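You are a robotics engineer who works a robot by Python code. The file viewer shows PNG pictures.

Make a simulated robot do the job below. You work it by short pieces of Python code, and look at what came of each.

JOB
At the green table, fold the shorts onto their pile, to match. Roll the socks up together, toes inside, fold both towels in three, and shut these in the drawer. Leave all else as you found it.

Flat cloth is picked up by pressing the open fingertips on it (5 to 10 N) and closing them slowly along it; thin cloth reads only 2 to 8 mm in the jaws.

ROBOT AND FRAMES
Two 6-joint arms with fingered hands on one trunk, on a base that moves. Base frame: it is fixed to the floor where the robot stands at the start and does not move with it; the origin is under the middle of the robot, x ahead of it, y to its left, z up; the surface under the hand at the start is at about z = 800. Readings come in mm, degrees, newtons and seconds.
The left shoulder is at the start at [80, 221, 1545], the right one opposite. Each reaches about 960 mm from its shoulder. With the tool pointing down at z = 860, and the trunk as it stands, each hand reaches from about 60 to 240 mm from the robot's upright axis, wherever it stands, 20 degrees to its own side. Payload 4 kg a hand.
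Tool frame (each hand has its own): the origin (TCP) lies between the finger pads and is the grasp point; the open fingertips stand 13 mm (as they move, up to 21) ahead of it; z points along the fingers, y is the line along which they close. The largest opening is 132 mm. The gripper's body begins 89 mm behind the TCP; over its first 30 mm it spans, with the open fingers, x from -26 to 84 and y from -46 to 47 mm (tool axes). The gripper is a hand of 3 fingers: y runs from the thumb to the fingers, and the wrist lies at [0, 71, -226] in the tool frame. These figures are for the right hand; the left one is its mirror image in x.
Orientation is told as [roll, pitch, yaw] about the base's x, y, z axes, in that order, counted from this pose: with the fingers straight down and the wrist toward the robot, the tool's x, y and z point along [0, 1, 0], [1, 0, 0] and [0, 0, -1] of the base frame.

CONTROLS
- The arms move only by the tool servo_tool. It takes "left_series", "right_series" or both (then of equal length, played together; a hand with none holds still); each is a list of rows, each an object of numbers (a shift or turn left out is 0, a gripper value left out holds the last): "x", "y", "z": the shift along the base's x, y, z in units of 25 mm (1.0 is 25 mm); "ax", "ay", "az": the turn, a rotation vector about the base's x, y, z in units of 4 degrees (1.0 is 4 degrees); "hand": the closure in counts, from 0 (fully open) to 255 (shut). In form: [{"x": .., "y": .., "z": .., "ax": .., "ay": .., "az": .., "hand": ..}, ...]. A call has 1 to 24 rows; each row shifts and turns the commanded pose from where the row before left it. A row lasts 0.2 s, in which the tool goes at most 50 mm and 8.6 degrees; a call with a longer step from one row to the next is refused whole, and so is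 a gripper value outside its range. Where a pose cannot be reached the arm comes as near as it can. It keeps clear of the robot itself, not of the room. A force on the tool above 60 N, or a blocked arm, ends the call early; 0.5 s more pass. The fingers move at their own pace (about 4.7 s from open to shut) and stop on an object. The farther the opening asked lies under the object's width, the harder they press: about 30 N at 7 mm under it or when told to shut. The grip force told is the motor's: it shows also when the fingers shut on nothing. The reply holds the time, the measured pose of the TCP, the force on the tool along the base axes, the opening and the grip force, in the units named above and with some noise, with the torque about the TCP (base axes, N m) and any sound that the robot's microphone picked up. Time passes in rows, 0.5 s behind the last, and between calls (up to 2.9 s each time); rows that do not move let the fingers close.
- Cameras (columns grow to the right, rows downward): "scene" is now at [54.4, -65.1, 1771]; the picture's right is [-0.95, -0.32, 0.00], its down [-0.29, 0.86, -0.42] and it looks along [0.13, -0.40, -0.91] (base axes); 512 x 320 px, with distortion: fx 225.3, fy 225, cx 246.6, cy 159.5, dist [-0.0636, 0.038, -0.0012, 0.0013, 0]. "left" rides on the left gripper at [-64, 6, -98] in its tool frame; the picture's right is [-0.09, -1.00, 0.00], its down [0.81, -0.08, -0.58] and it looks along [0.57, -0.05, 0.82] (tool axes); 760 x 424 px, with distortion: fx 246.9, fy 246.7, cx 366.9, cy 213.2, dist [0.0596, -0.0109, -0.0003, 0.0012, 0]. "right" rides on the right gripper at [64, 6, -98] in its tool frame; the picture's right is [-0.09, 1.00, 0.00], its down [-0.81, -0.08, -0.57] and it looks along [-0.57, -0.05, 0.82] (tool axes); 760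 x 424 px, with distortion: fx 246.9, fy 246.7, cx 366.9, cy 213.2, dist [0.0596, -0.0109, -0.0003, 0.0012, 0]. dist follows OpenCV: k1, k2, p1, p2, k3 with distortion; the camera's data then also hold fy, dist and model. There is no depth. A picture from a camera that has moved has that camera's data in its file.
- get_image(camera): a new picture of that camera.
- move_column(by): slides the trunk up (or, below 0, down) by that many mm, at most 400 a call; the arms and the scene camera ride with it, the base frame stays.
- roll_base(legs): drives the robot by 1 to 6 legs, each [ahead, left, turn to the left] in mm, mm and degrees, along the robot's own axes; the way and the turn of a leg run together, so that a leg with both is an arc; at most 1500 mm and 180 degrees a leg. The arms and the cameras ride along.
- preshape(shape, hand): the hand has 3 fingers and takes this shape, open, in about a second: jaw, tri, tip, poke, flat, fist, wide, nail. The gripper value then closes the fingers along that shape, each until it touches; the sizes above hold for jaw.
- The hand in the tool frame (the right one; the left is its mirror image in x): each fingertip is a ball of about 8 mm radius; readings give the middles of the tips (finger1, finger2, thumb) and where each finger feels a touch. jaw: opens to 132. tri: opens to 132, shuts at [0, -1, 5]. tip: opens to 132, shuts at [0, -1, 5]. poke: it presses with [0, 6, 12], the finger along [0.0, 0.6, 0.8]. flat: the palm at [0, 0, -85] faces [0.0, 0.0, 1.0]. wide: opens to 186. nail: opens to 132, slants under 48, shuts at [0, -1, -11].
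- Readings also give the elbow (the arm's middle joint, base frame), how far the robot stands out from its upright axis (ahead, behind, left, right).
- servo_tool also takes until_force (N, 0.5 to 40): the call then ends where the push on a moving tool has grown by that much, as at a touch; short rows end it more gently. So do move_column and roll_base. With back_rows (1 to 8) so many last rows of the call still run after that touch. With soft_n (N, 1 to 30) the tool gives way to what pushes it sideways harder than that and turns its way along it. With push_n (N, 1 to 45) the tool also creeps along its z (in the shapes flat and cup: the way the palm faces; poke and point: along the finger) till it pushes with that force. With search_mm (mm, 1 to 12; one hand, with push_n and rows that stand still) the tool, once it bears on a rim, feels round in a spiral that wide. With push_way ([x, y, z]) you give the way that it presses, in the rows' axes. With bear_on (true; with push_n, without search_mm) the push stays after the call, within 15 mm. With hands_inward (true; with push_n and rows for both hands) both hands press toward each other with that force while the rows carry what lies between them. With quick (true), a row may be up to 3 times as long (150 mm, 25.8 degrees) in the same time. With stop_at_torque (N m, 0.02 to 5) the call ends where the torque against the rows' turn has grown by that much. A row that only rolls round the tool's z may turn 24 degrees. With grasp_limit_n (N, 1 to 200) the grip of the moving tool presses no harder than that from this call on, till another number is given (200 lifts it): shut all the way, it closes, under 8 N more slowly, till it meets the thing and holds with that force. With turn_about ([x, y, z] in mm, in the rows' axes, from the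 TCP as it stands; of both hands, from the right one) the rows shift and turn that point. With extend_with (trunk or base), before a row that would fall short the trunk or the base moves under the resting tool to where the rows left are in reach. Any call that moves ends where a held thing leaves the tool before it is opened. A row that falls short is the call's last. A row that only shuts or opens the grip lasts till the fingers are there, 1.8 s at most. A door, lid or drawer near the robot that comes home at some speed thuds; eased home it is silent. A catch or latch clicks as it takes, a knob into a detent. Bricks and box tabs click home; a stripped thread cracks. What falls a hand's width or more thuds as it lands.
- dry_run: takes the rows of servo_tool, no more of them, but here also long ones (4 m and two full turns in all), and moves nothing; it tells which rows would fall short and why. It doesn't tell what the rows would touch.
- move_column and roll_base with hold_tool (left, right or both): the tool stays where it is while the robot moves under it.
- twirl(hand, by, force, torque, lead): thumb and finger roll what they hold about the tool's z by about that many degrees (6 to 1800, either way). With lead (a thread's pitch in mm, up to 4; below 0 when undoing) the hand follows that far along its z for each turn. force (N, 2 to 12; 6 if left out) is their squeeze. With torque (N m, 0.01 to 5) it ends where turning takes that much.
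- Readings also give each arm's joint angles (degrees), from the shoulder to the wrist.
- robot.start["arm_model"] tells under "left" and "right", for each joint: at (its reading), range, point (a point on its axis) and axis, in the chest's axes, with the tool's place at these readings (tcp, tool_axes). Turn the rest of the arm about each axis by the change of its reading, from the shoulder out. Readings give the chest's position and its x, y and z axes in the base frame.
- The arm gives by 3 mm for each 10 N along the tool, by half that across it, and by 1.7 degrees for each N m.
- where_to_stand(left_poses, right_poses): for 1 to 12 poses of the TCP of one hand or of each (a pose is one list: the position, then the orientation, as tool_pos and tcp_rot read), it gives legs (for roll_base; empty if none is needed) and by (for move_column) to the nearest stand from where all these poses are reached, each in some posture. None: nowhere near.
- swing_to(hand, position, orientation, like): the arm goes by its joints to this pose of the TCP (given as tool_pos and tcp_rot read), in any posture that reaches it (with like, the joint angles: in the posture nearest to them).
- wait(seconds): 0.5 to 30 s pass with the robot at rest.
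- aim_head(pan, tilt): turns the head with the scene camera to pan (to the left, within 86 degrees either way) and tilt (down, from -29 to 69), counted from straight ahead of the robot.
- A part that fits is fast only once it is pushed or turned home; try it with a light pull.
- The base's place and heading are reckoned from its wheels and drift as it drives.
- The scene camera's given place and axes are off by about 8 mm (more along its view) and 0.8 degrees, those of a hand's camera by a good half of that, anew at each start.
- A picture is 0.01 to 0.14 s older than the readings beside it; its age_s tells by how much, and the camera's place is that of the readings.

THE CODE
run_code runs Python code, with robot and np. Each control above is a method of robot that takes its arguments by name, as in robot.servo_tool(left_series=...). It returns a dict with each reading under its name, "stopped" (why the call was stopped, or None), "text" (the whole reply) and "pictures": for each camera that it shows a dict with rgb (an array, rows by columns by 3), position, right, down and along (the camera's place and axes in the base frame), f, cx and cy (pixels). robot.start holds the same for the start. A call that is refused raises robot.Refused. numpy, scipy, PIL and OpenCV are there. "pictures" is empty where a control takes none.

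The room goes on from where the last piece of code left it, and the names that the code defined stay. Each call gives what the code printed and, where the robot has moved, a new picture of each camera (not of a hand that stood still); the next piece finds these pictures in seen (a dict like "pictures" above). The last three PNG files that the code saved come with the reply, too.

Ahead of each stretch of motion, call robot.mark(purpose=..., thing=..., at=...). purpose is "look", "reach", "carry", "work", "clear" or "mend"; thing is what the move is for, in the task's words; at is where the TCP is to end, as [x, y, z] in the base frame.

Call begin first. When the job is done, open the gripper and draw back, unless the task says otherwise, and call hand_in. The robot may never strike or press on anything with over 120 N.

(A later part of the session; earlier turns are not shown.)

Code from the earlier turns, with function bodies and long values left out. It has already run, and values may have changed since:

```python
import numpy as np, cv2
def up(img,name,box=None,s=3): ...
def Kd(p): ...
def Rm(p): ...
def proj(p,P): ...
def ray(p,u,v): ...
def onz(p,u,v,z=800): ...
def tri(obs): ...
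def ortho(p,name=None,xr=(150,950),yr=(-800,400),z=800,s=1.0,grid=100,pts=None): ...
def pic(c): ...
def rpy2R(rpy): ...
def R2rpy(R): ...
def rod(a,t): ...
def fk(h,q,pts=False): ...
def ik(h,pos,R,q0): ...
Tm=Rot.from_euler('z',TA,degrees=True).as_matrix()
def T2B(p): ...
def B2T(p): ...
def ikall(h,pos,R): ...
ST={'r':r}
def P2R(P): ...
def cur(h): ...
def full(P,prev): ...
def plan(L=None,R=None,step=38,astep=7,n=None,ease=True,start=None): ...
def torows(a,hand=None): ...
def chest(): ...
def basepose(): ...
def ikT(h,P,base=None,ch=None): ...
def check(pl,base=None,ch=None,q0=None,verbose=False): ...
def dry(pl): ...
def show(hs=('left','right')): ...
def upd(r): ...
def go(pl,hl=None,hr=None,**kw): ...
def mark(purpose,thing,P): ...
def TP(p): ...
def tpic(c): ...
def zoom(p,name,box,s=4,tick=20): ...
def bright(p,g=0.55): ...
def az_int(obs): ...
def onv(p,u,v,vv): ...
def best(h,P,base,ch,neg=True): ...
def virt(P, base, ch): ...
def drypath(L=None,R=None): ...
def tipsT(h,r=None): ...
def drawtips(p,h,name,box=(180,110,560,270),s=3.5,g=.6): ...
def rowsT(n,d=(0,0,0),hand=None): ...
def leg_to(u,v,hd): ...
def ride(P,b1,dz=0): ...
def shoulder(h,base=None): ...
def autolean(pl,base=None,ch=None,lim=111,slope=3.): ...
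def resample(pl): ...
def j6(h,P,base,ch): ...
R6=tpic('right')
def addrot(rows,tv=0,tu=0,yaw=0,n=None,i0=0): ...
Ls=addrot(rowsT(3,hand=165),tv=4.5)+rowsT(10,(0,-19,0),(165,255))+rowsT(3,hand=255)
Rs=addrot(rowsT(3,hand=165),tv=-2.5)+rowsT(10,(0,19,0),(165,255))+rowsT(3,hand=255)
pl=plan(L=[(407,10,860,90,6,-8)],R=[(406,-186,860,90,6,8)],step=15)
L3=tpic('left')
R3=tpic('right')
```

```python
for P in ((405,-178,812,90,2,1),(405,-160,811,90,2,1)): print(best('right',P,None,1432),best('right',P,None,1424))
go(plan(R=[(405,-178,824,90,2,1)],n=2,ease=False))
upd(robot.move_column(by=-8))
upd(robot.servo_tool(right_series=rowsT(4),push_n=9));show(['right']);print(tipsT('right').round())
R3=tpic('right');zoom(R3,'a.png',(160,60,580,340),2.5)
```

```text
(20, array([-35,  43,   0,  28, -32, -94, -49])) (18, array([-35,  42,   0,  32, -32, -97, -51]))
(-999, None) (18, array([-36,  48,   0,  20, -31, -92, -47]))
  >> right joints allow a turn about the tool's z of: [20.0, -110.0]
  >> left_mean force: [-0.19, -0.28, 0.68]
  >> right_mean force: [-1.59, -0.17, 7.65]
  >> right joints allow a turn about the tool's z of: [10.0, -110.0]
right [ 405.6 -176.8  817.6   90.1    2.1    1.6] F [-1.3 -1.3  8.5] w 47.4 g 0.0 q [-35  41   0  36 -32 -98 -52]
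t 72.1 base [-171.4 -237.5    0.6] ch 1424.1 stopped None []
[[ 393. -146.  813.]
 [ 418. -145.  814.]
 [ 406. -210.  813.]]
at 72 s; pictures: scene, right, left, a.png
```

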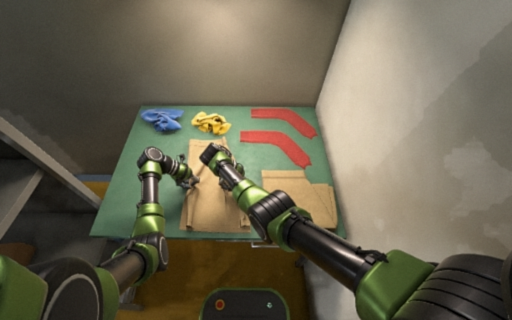

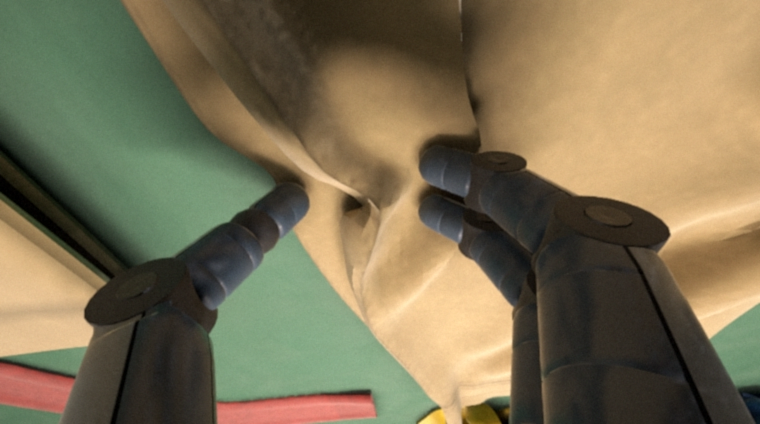

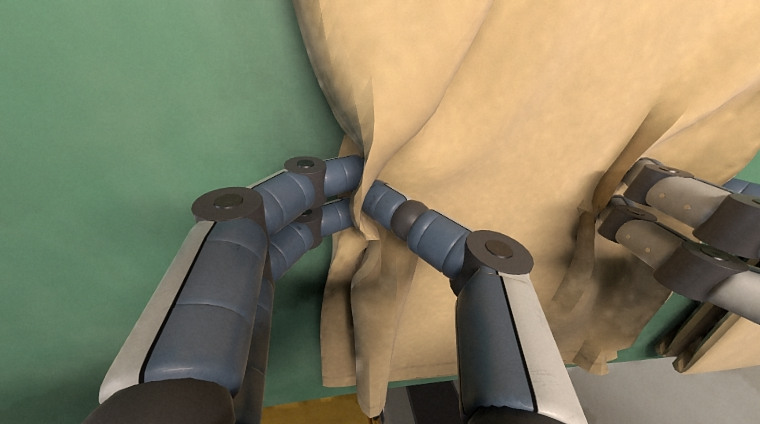

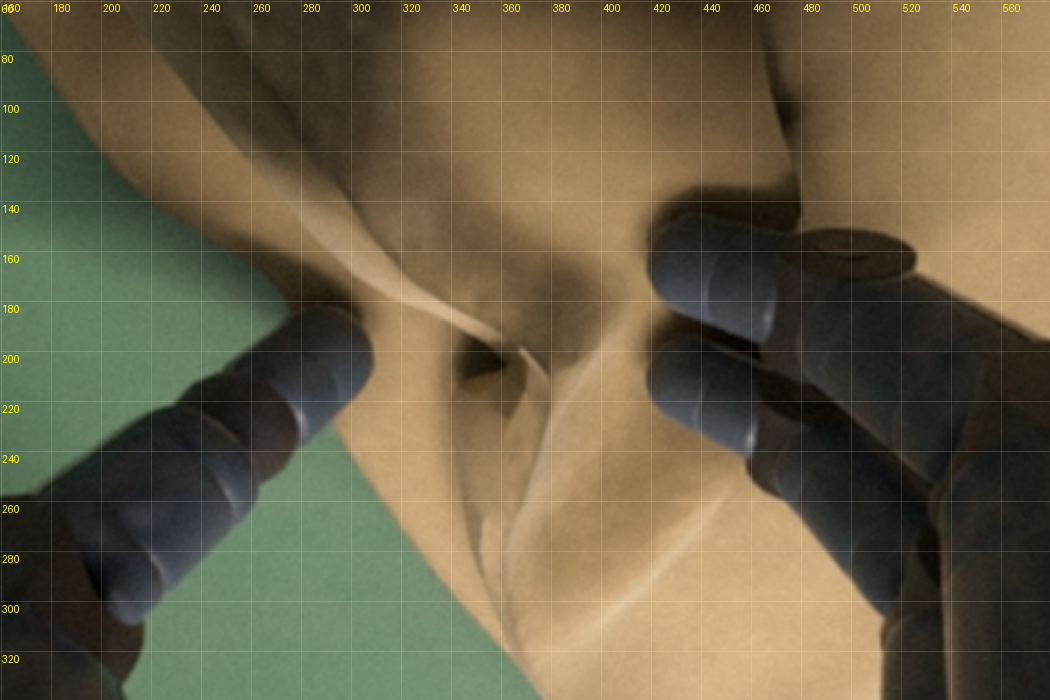

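```python
print('torque',B2T(ST['r']['right_ft_torque']).round(2))
Rs=addrot(rowsT(2,hand=165),tv=2.5)
upd(robot.servo_tool(right_series=Rs+rowsT(1),push_n=9));print('torque',B2T(ST['r']['right_ft_torque']).round(2),tipsT('right').round(1))
upd(robot.servo_tool(right_series=rowsT(11,(0,17,0),(165,255))+rowsT(3,hand=255),push_n=9));show(['right'])
R3=tpic('right');zoom(R3,'a.png',(160,60,580,340),2.5)
```

```text
torque [ 0.33 -0.04  0.07]
  >> right joints allow a turn about the tool's z of: [20.0, -110.0]
torque [-0.09 -0.06  0.04] [[ 394.1 -145.5  813.8]
 [ 417.6 -147.6  814.4]
 [ 405.9 -209.   811. ]]
  >> left_mean force: [-0.06, -0.34, 0.54]
  >> right_mean force: [-1.46, -1.84, 8.23]
  >> right joints allow a turn about the tool's z of: [10.0, -110.0]
right [ 406.4 -160.1  813.7   90.     2.1    3.5] F [-0.5 -2.1  8.2] w 14.4 g 30.1 q [-36  43   0  31 -30 -95 -50]
t 76.0 base [-171.4 -237.5    0.6] ch 1424.0 stopped None []
at 76 s; pictures: scene, right, a.png
```

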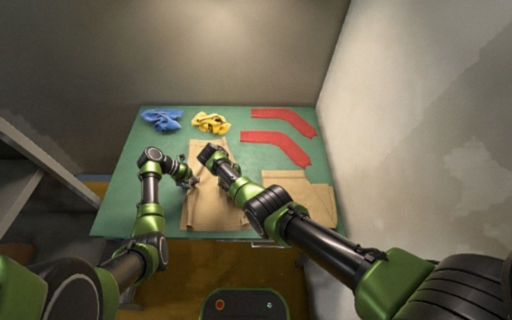

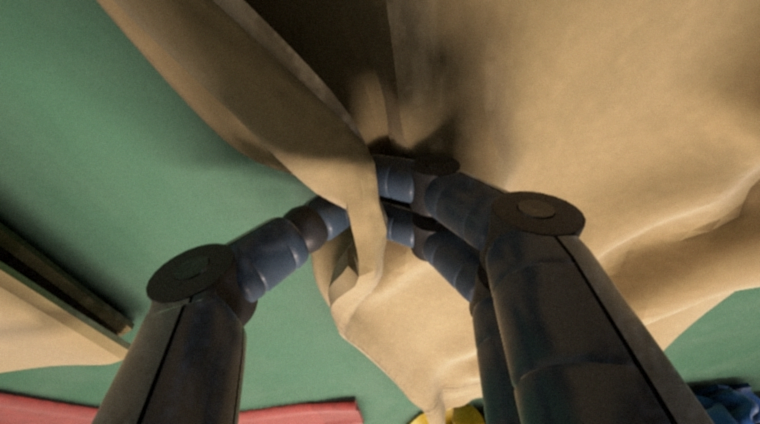

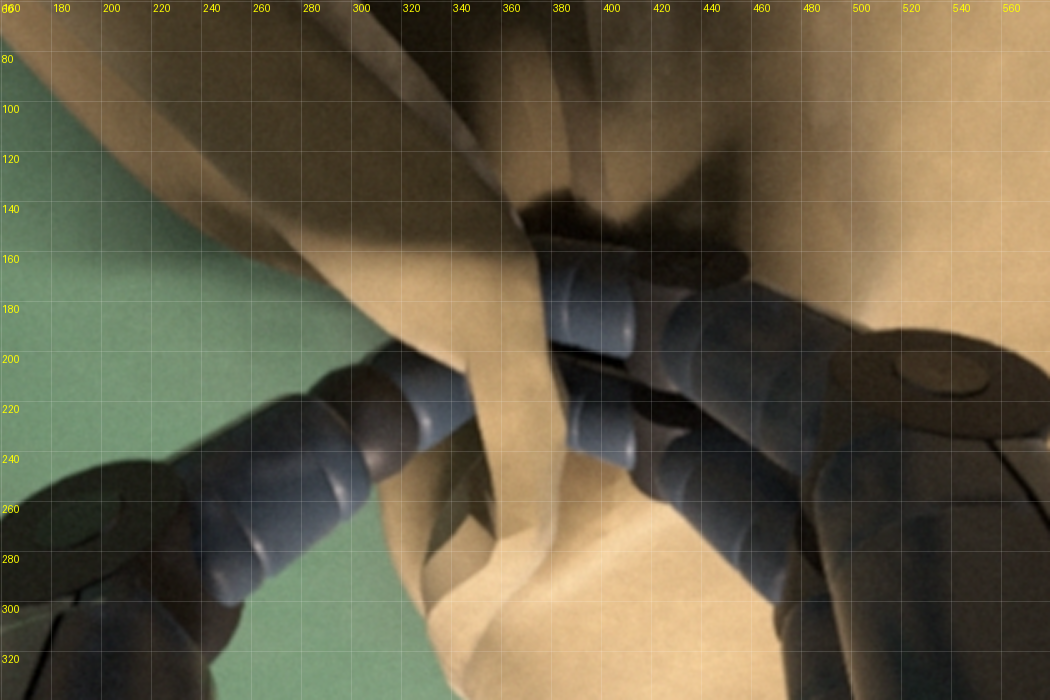

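```python
mark("carry","shorts",(220,-505,865))
pl=plan(L=[(406,8,860,90,8,-10),(406,8,930,90,18,-14)],R=[(406,-160,860,90,8,8),(406,-160,930,90,18,14)],step=20);check(pl);go(pl);show()
L3=tpic('left');R3=tpic('right');S8=tpic('scene');zoom(S8,'a.png',(140,100,340,260),5)
```

```text
left margins [18, 18, 17, 15, 14, 13, 13, 13, 13] end q [  18.   13.    0.   93.   58. -102.   79.]
right margins [20, 17, 14, 12, 10, 9, 8, 8, 8] end q [ -36.   24.    0.   82.  -32. -107.  -56.]
  >> left joints allow a turn about the tool's z of: [20.0, -90.0]
  >> right joints allow a turn about the tool's z of: [20.0, -110.0]
left [406.8   8.3 929.2  90.1  17.9 -14.1] F [-0.4 -0.7 -1.1] w 10.2 g 30.1 q [  18   12    0   93   58 -102   79]
right [ 404.7 -160.3  926.3   90.    17.7   13.9] F [-0.3 -0.1 -2.3] w 10.9 g 29.7 q [ -36   24    0   82  -32 -107  -56]
t 78.2 base [-171.4 -237.5    0.6] ch 1424.0 stopped None []
at 78 s; pictures: scene, right, left, a.png
```

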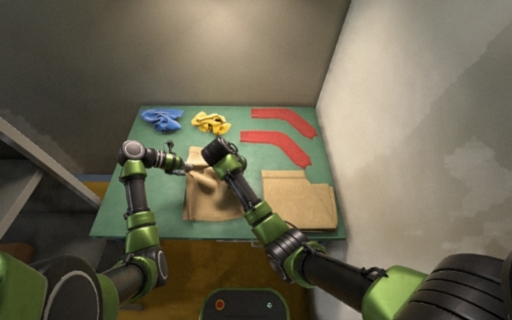

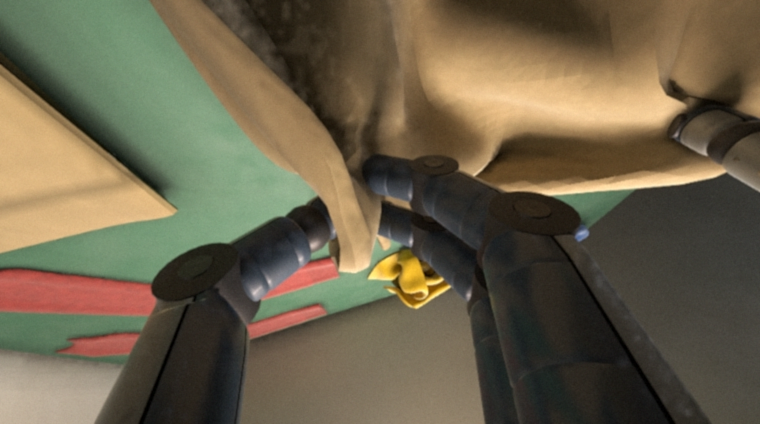

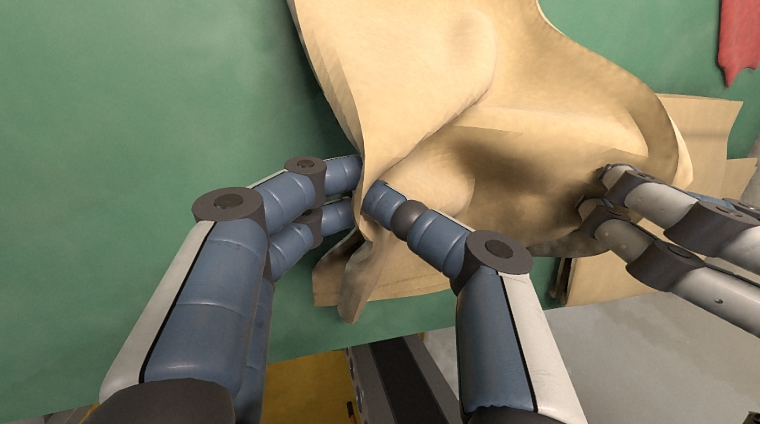

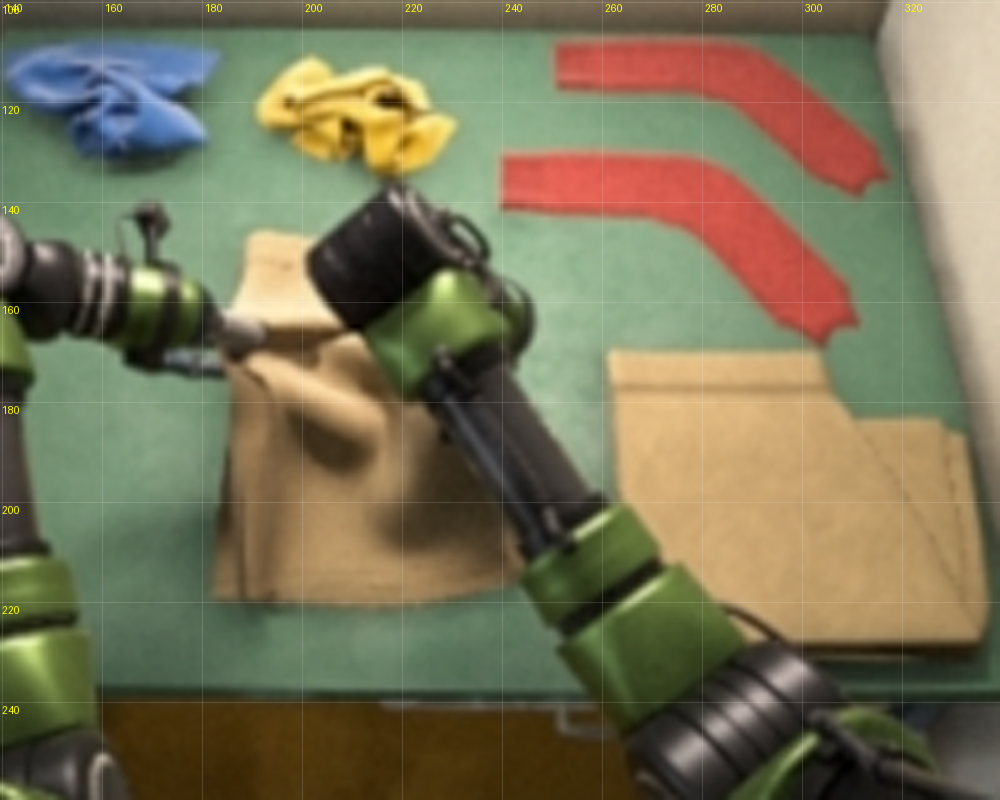

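```python
pl=plan(L=[(415,18,1000,90,26,-18)],R=[(415,-175,1000,90,26,18)],step=20);check(pl);go(pl);show()
upd(robot.move_column(by=155));show()
L3=tpic('left');R3=tpic('right');S8=tpic('scene');zoom(S8,'a.png',(130,100,350,280),5)
```

```text
left margins [13, 12, 12, 12, 11, 11, 11] end q [  21.   13.    0.  101.   66. -103.   81.]
right margins [8, 8, 7, 7, 6, 6, 6] end q [ -34.   21.    0.   97.  -34. -108.  -59.]
  >> left joints allow a turn about the tool's z of: [20.0, -90.0]
  >> right joints allow a turn about the tool's z of: [10.0, -110.0]
left [ 414.9   17.9 1000.4   90.1   26.4  -18.1] F [-0.6 -1.4 -0.9] w 10.2 g 30.1 q [  22   13    0  102   66 -104   81]
right [ 414.9 -175.2  999.8   90.1   25.9   18.2] F [-0.8 -0.2 -2.7] w 10.6 g 30.0 q [ -35   21    0   97  -34 -109  -59]
t 80.3 base [-171.4 -237.5    0.6] ch 1424.0 stopped None []
left [ 415.3   18.  1154.4   90.1   26.4  -18.1] F [-0.7 -1.  -0.9] w 10.2 g 29.9 q [  22   13    0  101   66 -104   81]
right [ 414.8 -174.5 1153.7   90.    25.9   18.1] F [-1.  -0.7 -2.8] w 9.6 g 30.2 q [ -35   21    0   97  -34 -108  -59]
t 82.8 base [-171.4 -237.5    0.6] ch 1579.4 stopped None []
at 83 s; pictures: scene, right, left, a.png
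```

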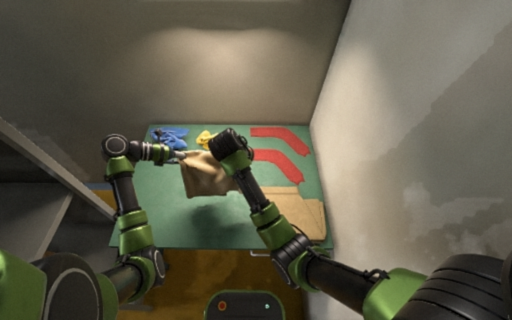

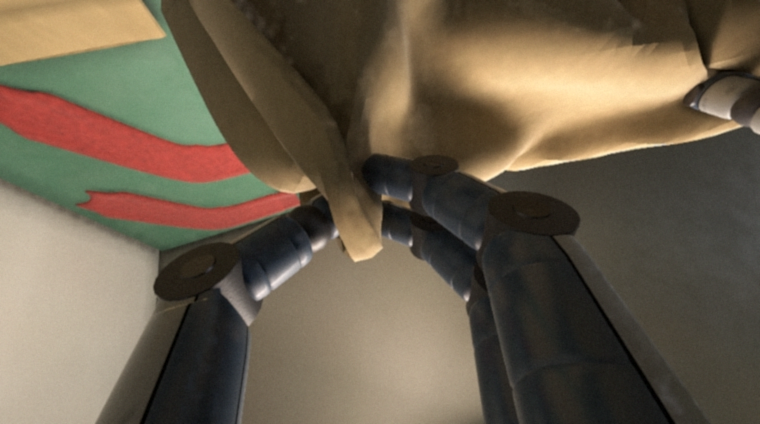

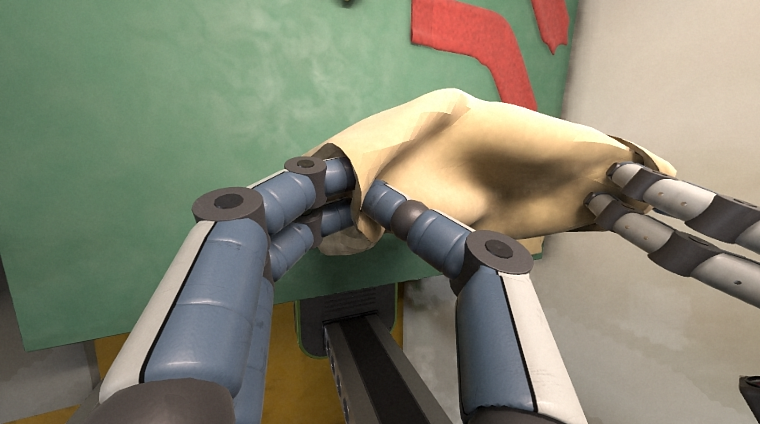

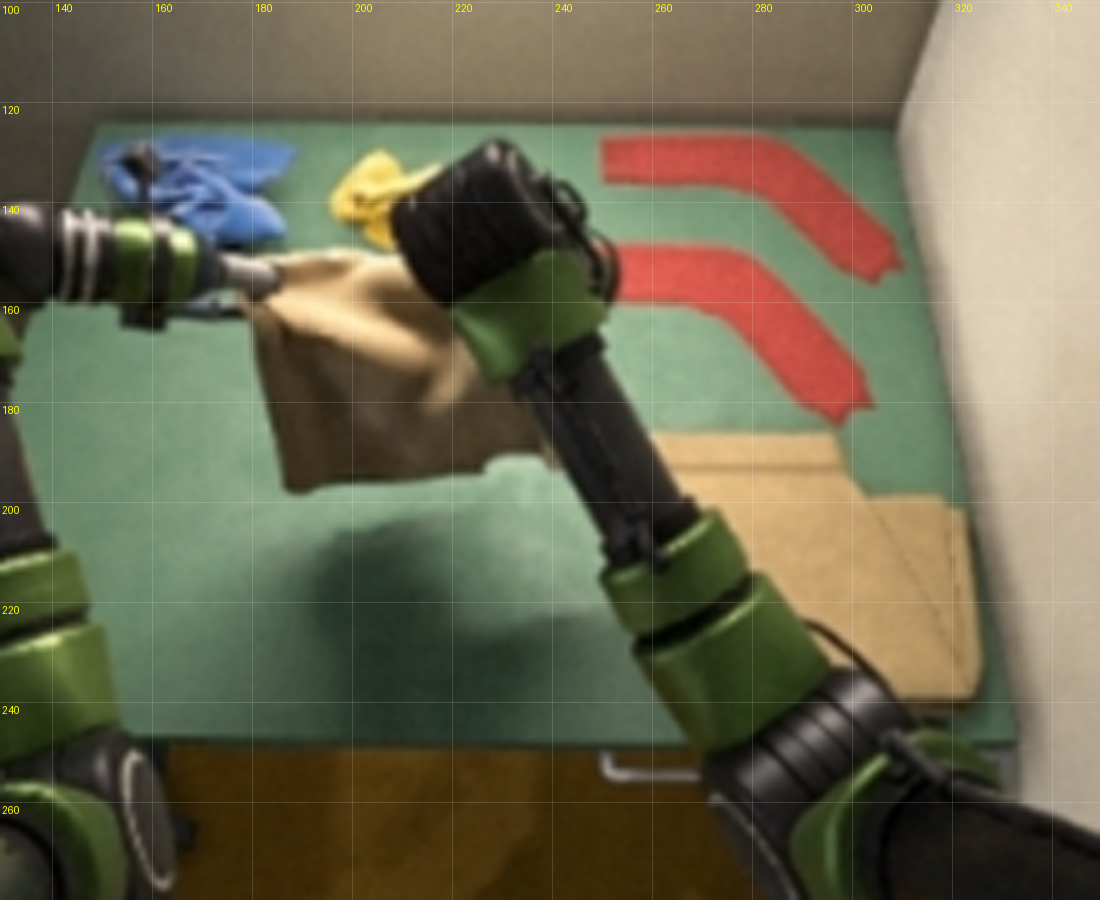

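```python
pl=plan(L=[(440,-150,1160,90,27,-18),(480,-330,1156,90,28,-18)],R=[(440,-350,1160,90,27,15),(480,-534,1156,90,28,12)],step=30);check(pl);dry(pl)
go(pl);show()
L3=tpic('left');R3=tpic('right');S8=tpic('scene');zoom(S8,'a.png',(200,100,400,280),5)
```

```text
left margins [11, 13, 15, 18, 21, 23, 26, 29, 32, 35, 38, 41, 44, 47, 48] end q [-21.  21.   0.  88.  48. -67.  98.]
right margins [6, 6, 7, 8, 9, 10, 11, 13, 14, 16, 18, 20, 22, 24, 25] end q [  7.  17.   0. 102. -25. -90. -93.]
every row is in reach
left fingertips at the last pose, as now bent (base frame): [[369.0, -459.0, 1158.0], [349.0, -452.0, 1146.0], [352.0, -467.0, 1159.0]]
right fingertips at the last pose, as now bent (base frame): [[286.0, -645.0, 1151.0], [306.0, -652.0, 1162.0], [291.0, -664.0, 1155.0]]
  >> left joints allow a turn about the tool's z of: [90.0, -50.0]
  >> right joints allow a turn about the tool's z of: [40.0, -70.0]
left [ 479.7 -330.  1156.7   89.9   27.9  -17.7] F [-0.8 -1.4 -1.1] w 10.2 g 30.0 q [-21  21   0  89  47 -67  98]
right [ 480.1 -534.5 1157.7   90.1   28.1   11.9] F [-0.3 -0.1 -2.6] w 9.3 g 30.1 q [  7  16   0 103 -26 -90 -93]
t 89.7 base [-171.4 -237.5    0.6] ch 1579.5 stopped None []
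at 90 s; pictures: scene, right, left, a.png
```

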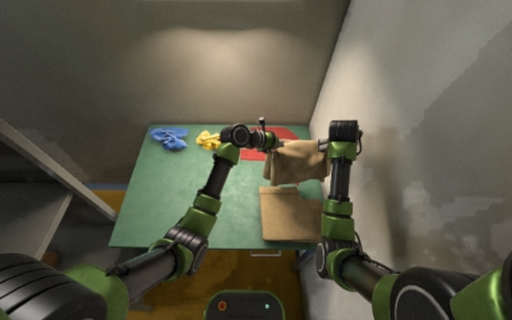

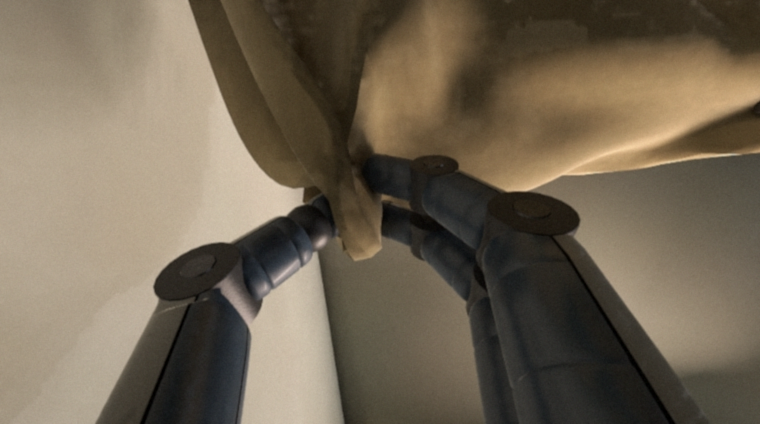

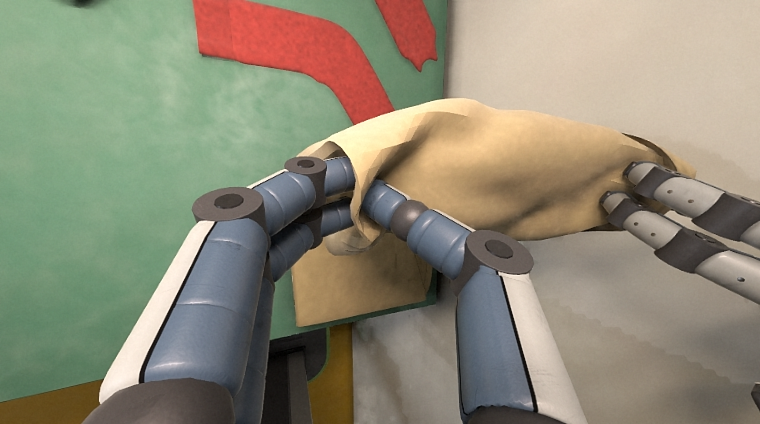

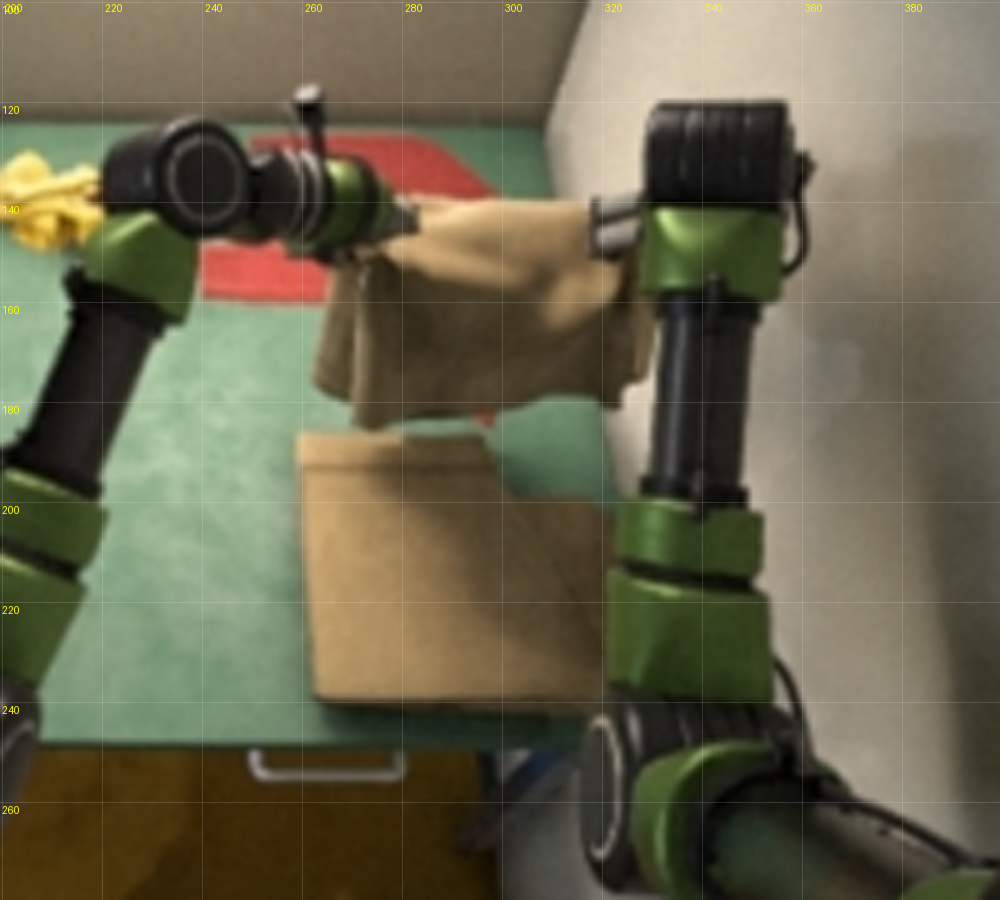

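```python
pl=plan(L=[(497,-332,1135),(480,-333,1088),(442,-333,1040),(345,-334,962,90,30,-19)],R=[(497,-537,1135),(480,-538,1088),(442,-538,1040),(345,-539,962,90,30,12)],step=20);check(pl)
go(pl);show()
L3=tpic('left');R3=tpic('right');S8=tpic('scene');zoom(S8,'a.png',(200,120,380,280),5.5)
```

```text
left margins [47, 48, 50, 52, 54, 55, 57, 58, 60, 61, 63, 65, 66, 65, 65, 65] end q [-29.   1.   0.  82.  61. -43.  74.]
right margins [24, 26, 28, 31, 33, 35, 37, 39, 40, 42, 44, 46, 48, 48, 48, 47] end q [ 11.  -9.   0.  99. -27. -61. -82.]
  >> left joints allow a turn about the tool's z of: [300.0, -40.0]
  >> right joints allow a turn about the tool's z of: [280.0, -50.0]
left [ 344.4 -334.1  962.6   89.9   29.9  -19.2] F [-0.6 -0.9 -0.2] w 10.2 g 30.1 q [-29   1   0  82  61 -43  74]
right [ 345.  -538.8  962.3   90.2   29.7   12.1] F [-0.3 -1.  -1.4] w 9.3 g 30.1 q [ 10  -9   0 100 -27 -61 -82]
t 94.1 base [-171.4 -237.5    0.6] ch 1579.5 stopped None []
at 94 s; pictures: scene, right, left, a.png
```

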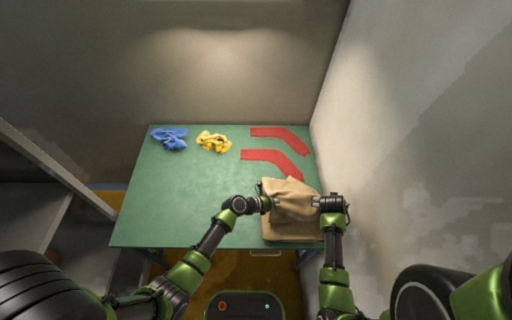

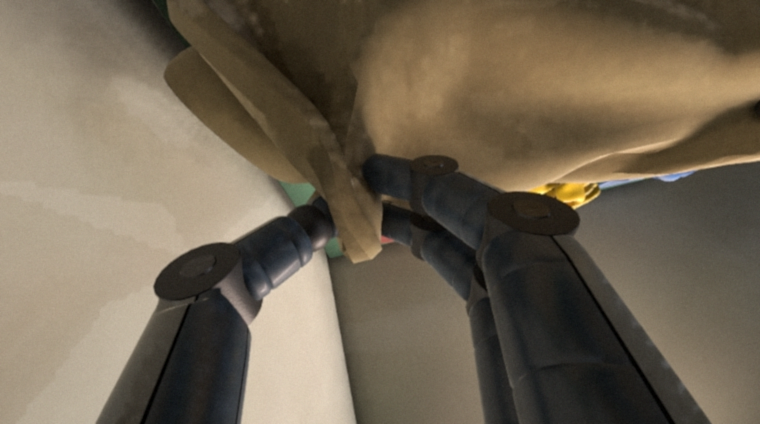

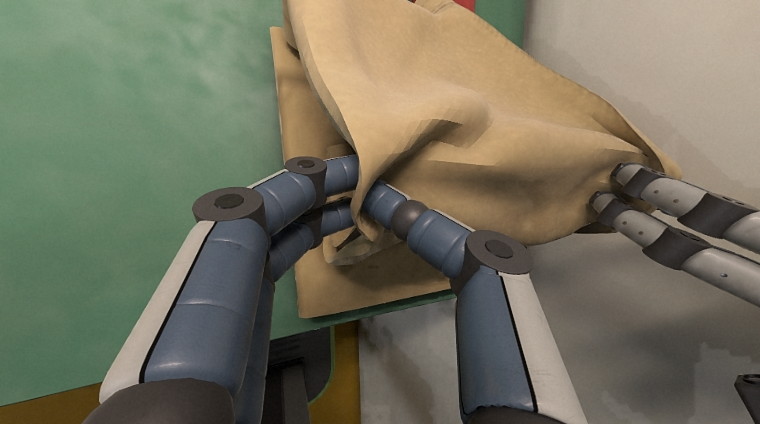

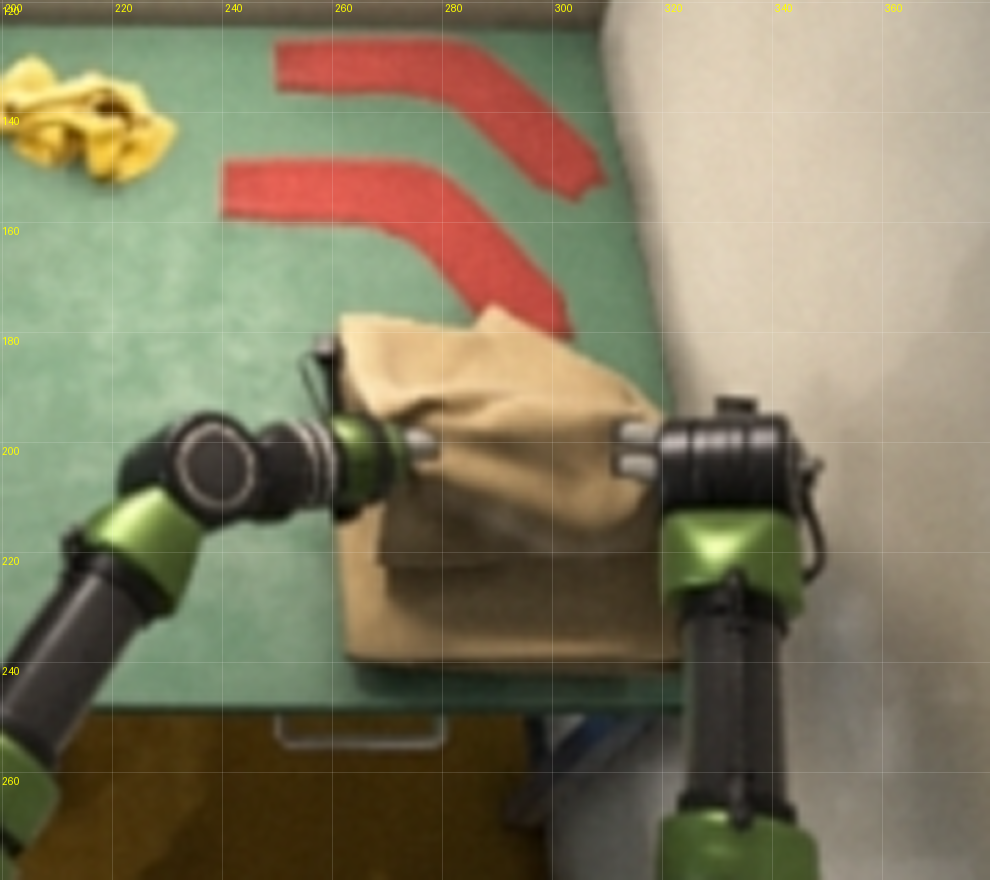

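```python
pl=plan(L=[(275,-329,912),(222,-327,866,90,30,-22)],R=[(275,-536,912),(222,-535,866,90,30,14)],step=18);check(pl);dry(pl)
go(pl);show()
L3=tpic('left');R3=tpic('right');S8=tpic('scene');zoom(S8,'a.png',(200,140,380,300),5.5)
ortho(S8,'o1.png',xr=(130,600),yr=(-680,-200),s=2,z=845,grid=50)
```

```text
left margins [65, 65, 64, 63, 62, 60, 59, 58, 58, 57, 56, 56] end q [-38.  -9.   0.  74.  90. -30.  45.]
right margins [47, 47, 47, 47, 47, 48, 48, 47, 45, 44, 44, 43] end q [ 17. -22.   0.  93. -28. -41. -79.]
every row is in reach
left fingertips at the last pose, as now bent (base frame): [[125.0, -377.0, 867.0], [105.0, -371.0, 854.0], [109.0, -385.0, 868.0]]
right fingertips at the last pose, as now bent (base frame): [[40.0, -566.0, 859.0], [60.0, -574.0, 871.0], [45.0, -585.0, 863.0]]
  >> left joints allow a turn about the tool's z of: [310.0, -20.0]
  >> right joints allow a turn about the tool's z of: [300.0, -30.0]
left [ 222.3 -326.7  865.8   90.1   30.1  -21.8] F [-1.  -1.7  0.5] w 9.9 g 29.7 q [-38 -10   0  74  89 -30  45]
right [ 221.7 -534.7  865.6   89.9   30.2   13.7] F [-0.2 -0.3 -0.7] w 9.3 g 29.6 q [ 17 -23   0  94 -29 -41 -78]
t 97.7 base [-171.4 -237.5    0.6] ch 1579.5 stopped None []
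at 98 s; pictures: scene, right, left, a.png, o1.png
```

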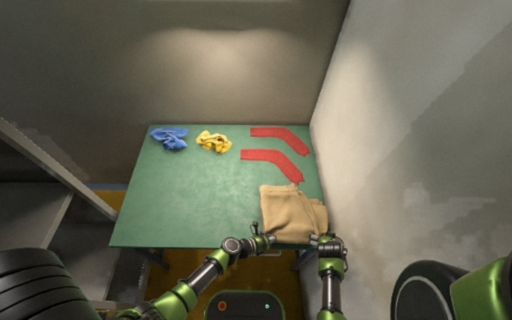

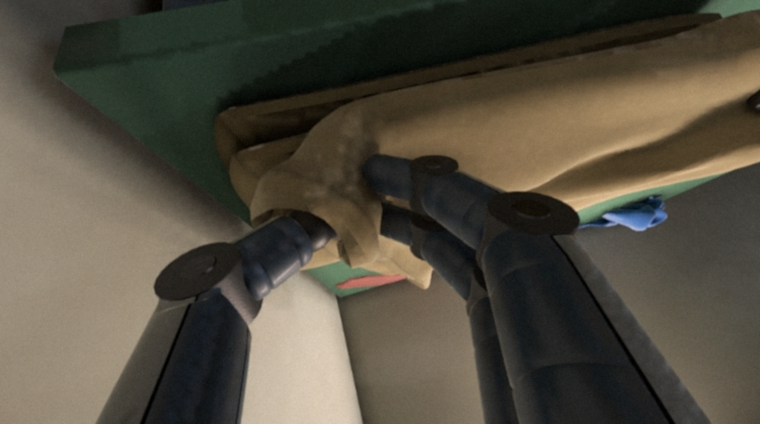

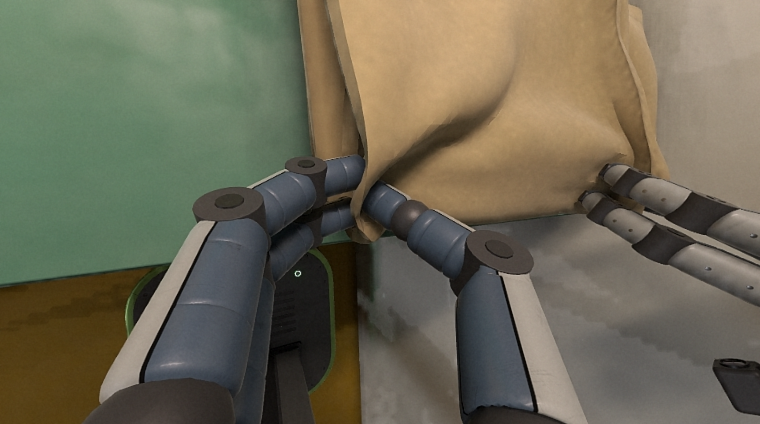

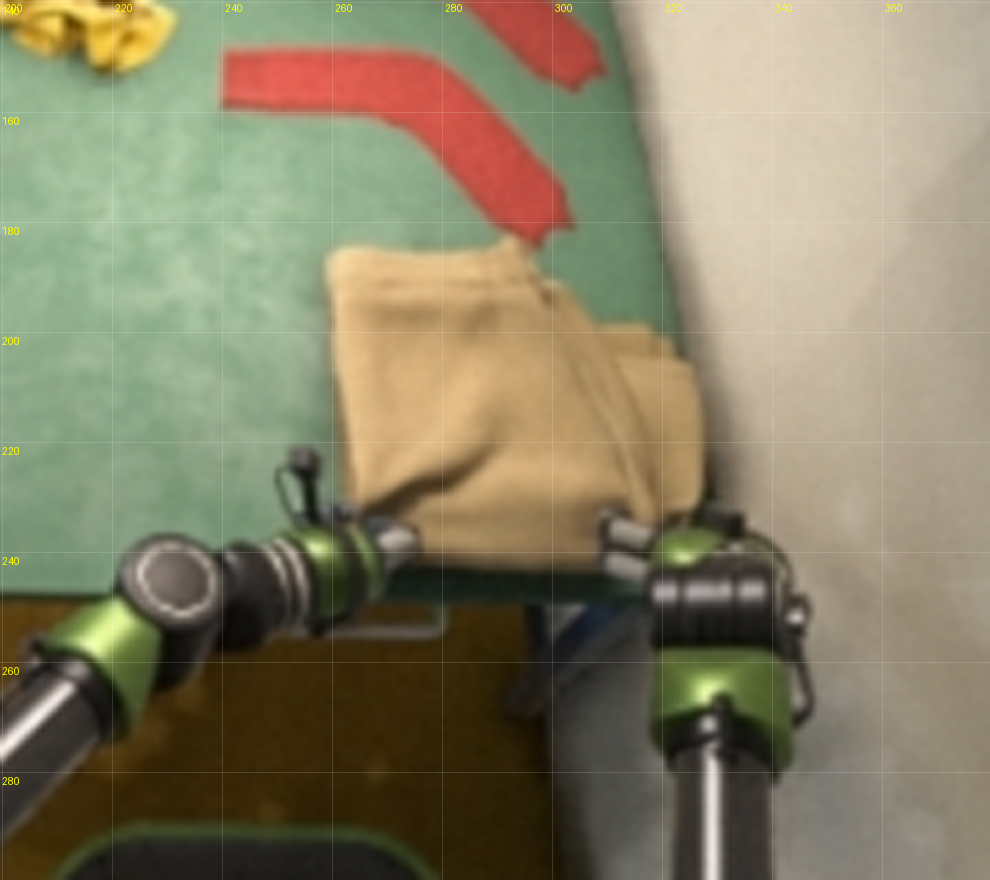

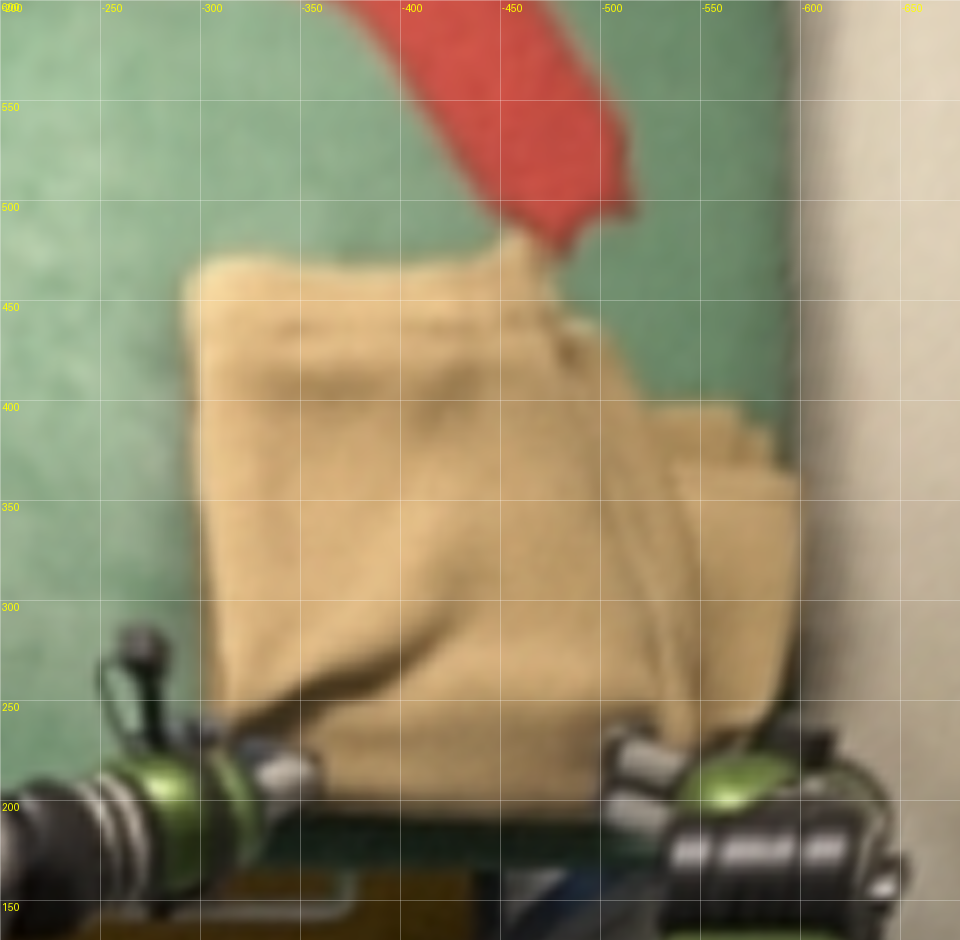

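```python
mark("clear","shorts",(200,-280,930))
pl=plan(L=[(222,-308,866,90,26,-18),(220,-285,868,90,22,-12),(205,-270,900,90,22,-10),(200,-255,940,90,22,-5)],R=[(222,-545,866,90,27,4),(220,-553,868,90,24,-5),(205,-540,900,90,22,-5),(200,-510,940,90,22,0)],step=10)
check(pl);print(len(pl['left']))
go(pl,hl=[235,215,195,185],hr=[240,222,208,203]);show()
L3=tpic('left');R3=tpic('right');S8=tpic('scene')
ortho(S8,'o1.png',xr=(130,600),yr=(-680,-200),s=2,z=845,grid=50)
```

```text
left margins [56, 56, 56, 55, 55, 55, 54, 53, 51, 50, 49, 49, 48, 46, 45, 44] end q [-35. -18.   0. 103.  36. -47. 101.]
right margins [43, 43, 44, 44, 45, 46, 45, 44, 43, 43, 42, 41, 41, 40, 38, 37] end q [ -5. -26.   0. 109. -45. -72. -66.]
16
  >> left joints allow a turn about the tool's z of: [310.0, -30.0]
  >> right joints allow a turn about the tool's z of: [210.0, -60.0]
left [ 199.6 -255.   940.6   90.1   21.8   -5.1] F [-0.2 -0.5  0.4] w 35.2 g 0.1 q [-35 -18   0 103  36 -47 101]
right [ 1.991e+02 -5.107e+02  9.401e+02  8.990e+01  2.230e+01  3.000e-01] F [-0.3 -0.3 -1.5] w 26.9 g 0.0 q [ -5 -26   0 110 -44 -72 -66]
t 101.4 base [-171.4 -237.5    0.6] ch 1579.5 stopped None []
at 101 s; pictures: scene, right, left, o1.png
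```

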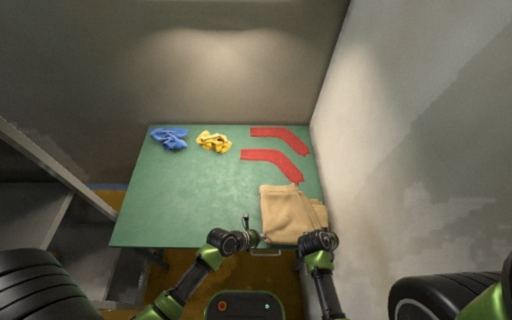

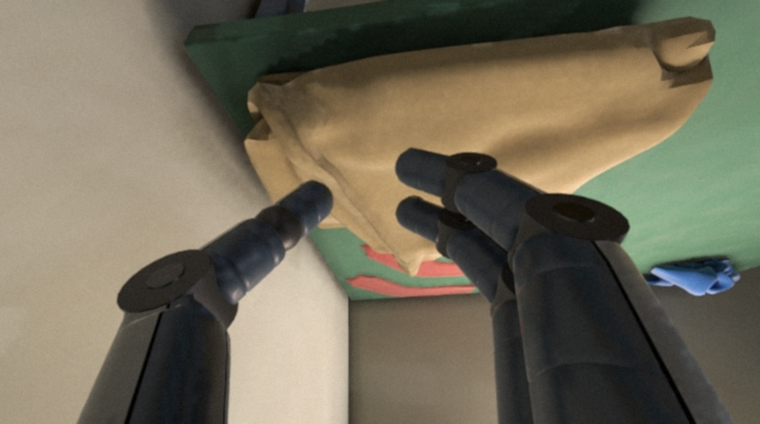

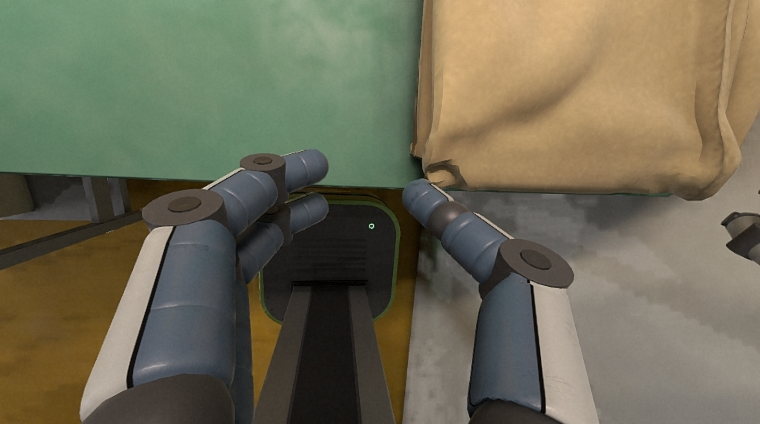

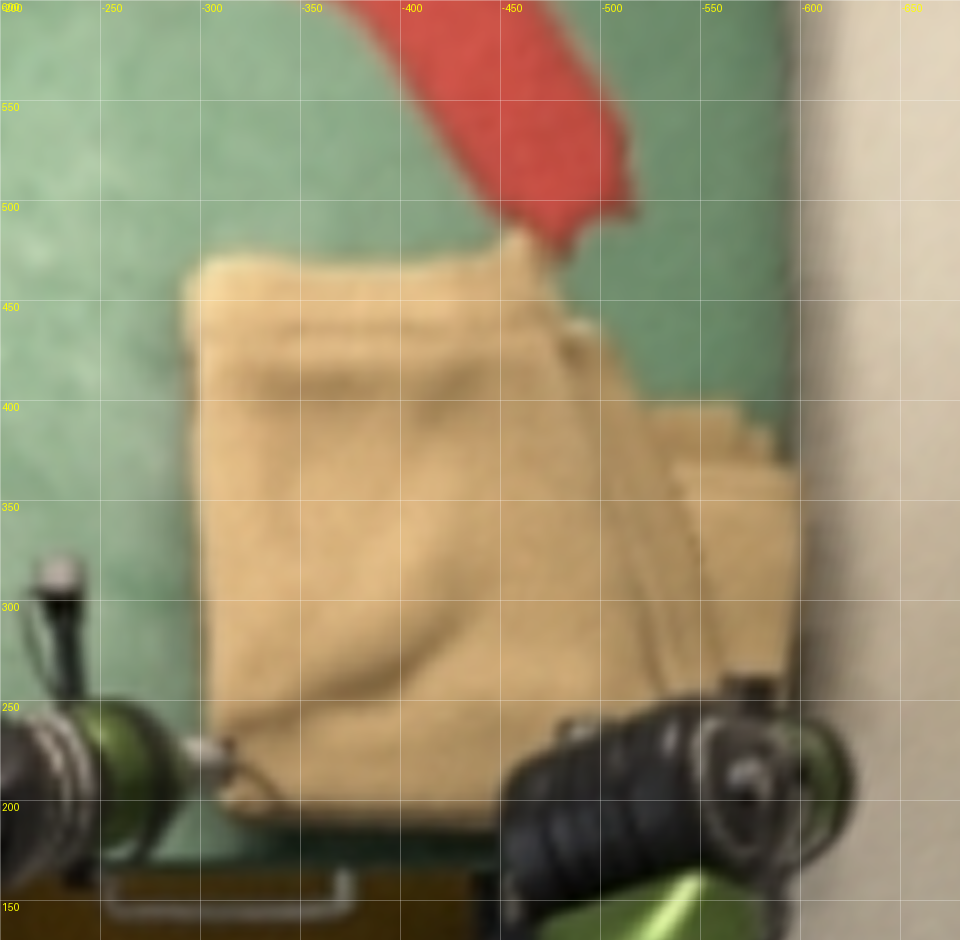

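```python
print('strip L',az_int([(L3,312,287),(L3,288,424),(R6,402,318),(R6,413,424)])-basepose()[:2])
print('strip R',az_int([(L3,348,287),(L3,365,424),(R6,436,308),(R6,470,424)])-basepose()[:2])
print('col L',az_int([(L3,293,285),(L3,255,424),(R6,387,322),(R6,392,424)])-basepose()[:2])
ortho(S8,'o1.png',xr=(450,950),yr=(-680,-100),s=2,z=803,grid=50)
def redmask(im):
    im=im.astype(float);return (im[...,0]>1.5*im[...,1])&(im[...,0]>1.4*im[...,2])&(im[...,0]>70)
for b in ((110,-250,-20),(120,-260,-15)):
  for ch in (1380,):
    print(b,ch)
    for nm,L,R in (('near',(692,-228,812,90,0,0),(560,-470,812,115,0,0)),('far',(860,-280,812,100,0,0),(727,-523,812,115,0,0)),('place',(520,150,812,90,0,0),(388,-92,812,115,0,0)),('placehi',(520,150,890,90,0,0),(388,-92,890,115,0,0))):
        print('  ',nm,best('left',L,b,ch),best('right',R,b,ch))
```

```text
strip L [-44.59346311  57.47820765]
strip R [-49.59346311 -65.52179235]
col L [-53.59346311 116.47820765]
(110, -250, -20) 1380
   near (24, array([  9,   9,   0,  91,  39, -90, 105])) (26, array([ -31,    7,    0,   94,  -39,  -89, -108]))
   far (42, array([  7,  39,   0,  44,  39, -70, 104])) (41, array([ -23,   35,    0,   51,  -38,  -73, -105]))
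   place (-13, array([  68,    1,    0,  100,   33, -129,   56])) (-1, array([ -82,   22,    0,   73,  -35, -116,  -63]))
   placehi (-24, array([  68,    4,    0,  111,   41, -139,   67])) (-11, array([ -82,   23,    0,   84,  -40, -126,  -72]))
(120, -260, -15) 1380
   near (24, array([  3,  10,   0,  90,  39, -90, 105])) (24, array([ -28,    3,    0,   99,  -39,  -91, -106]))
   far (38, array([  1,  41,   0,  41,  39, -69, 103])) (37, array([ -19,   29,    0,   62,  -38,  -77, -107]))
   place (-13, array([  63,    1,    0,  100,   34, -128,   57])) (-3, array([ -80,   21,    0,   74,  -34, -119,  -60]))
   placehi (-23, array([  63,    4,    0,  111,   41, -138,   68])) (-13, array([ -80,   22,    0,   86,  -39, -129,  -69]))
at 101 s; pictures: o1.png
```

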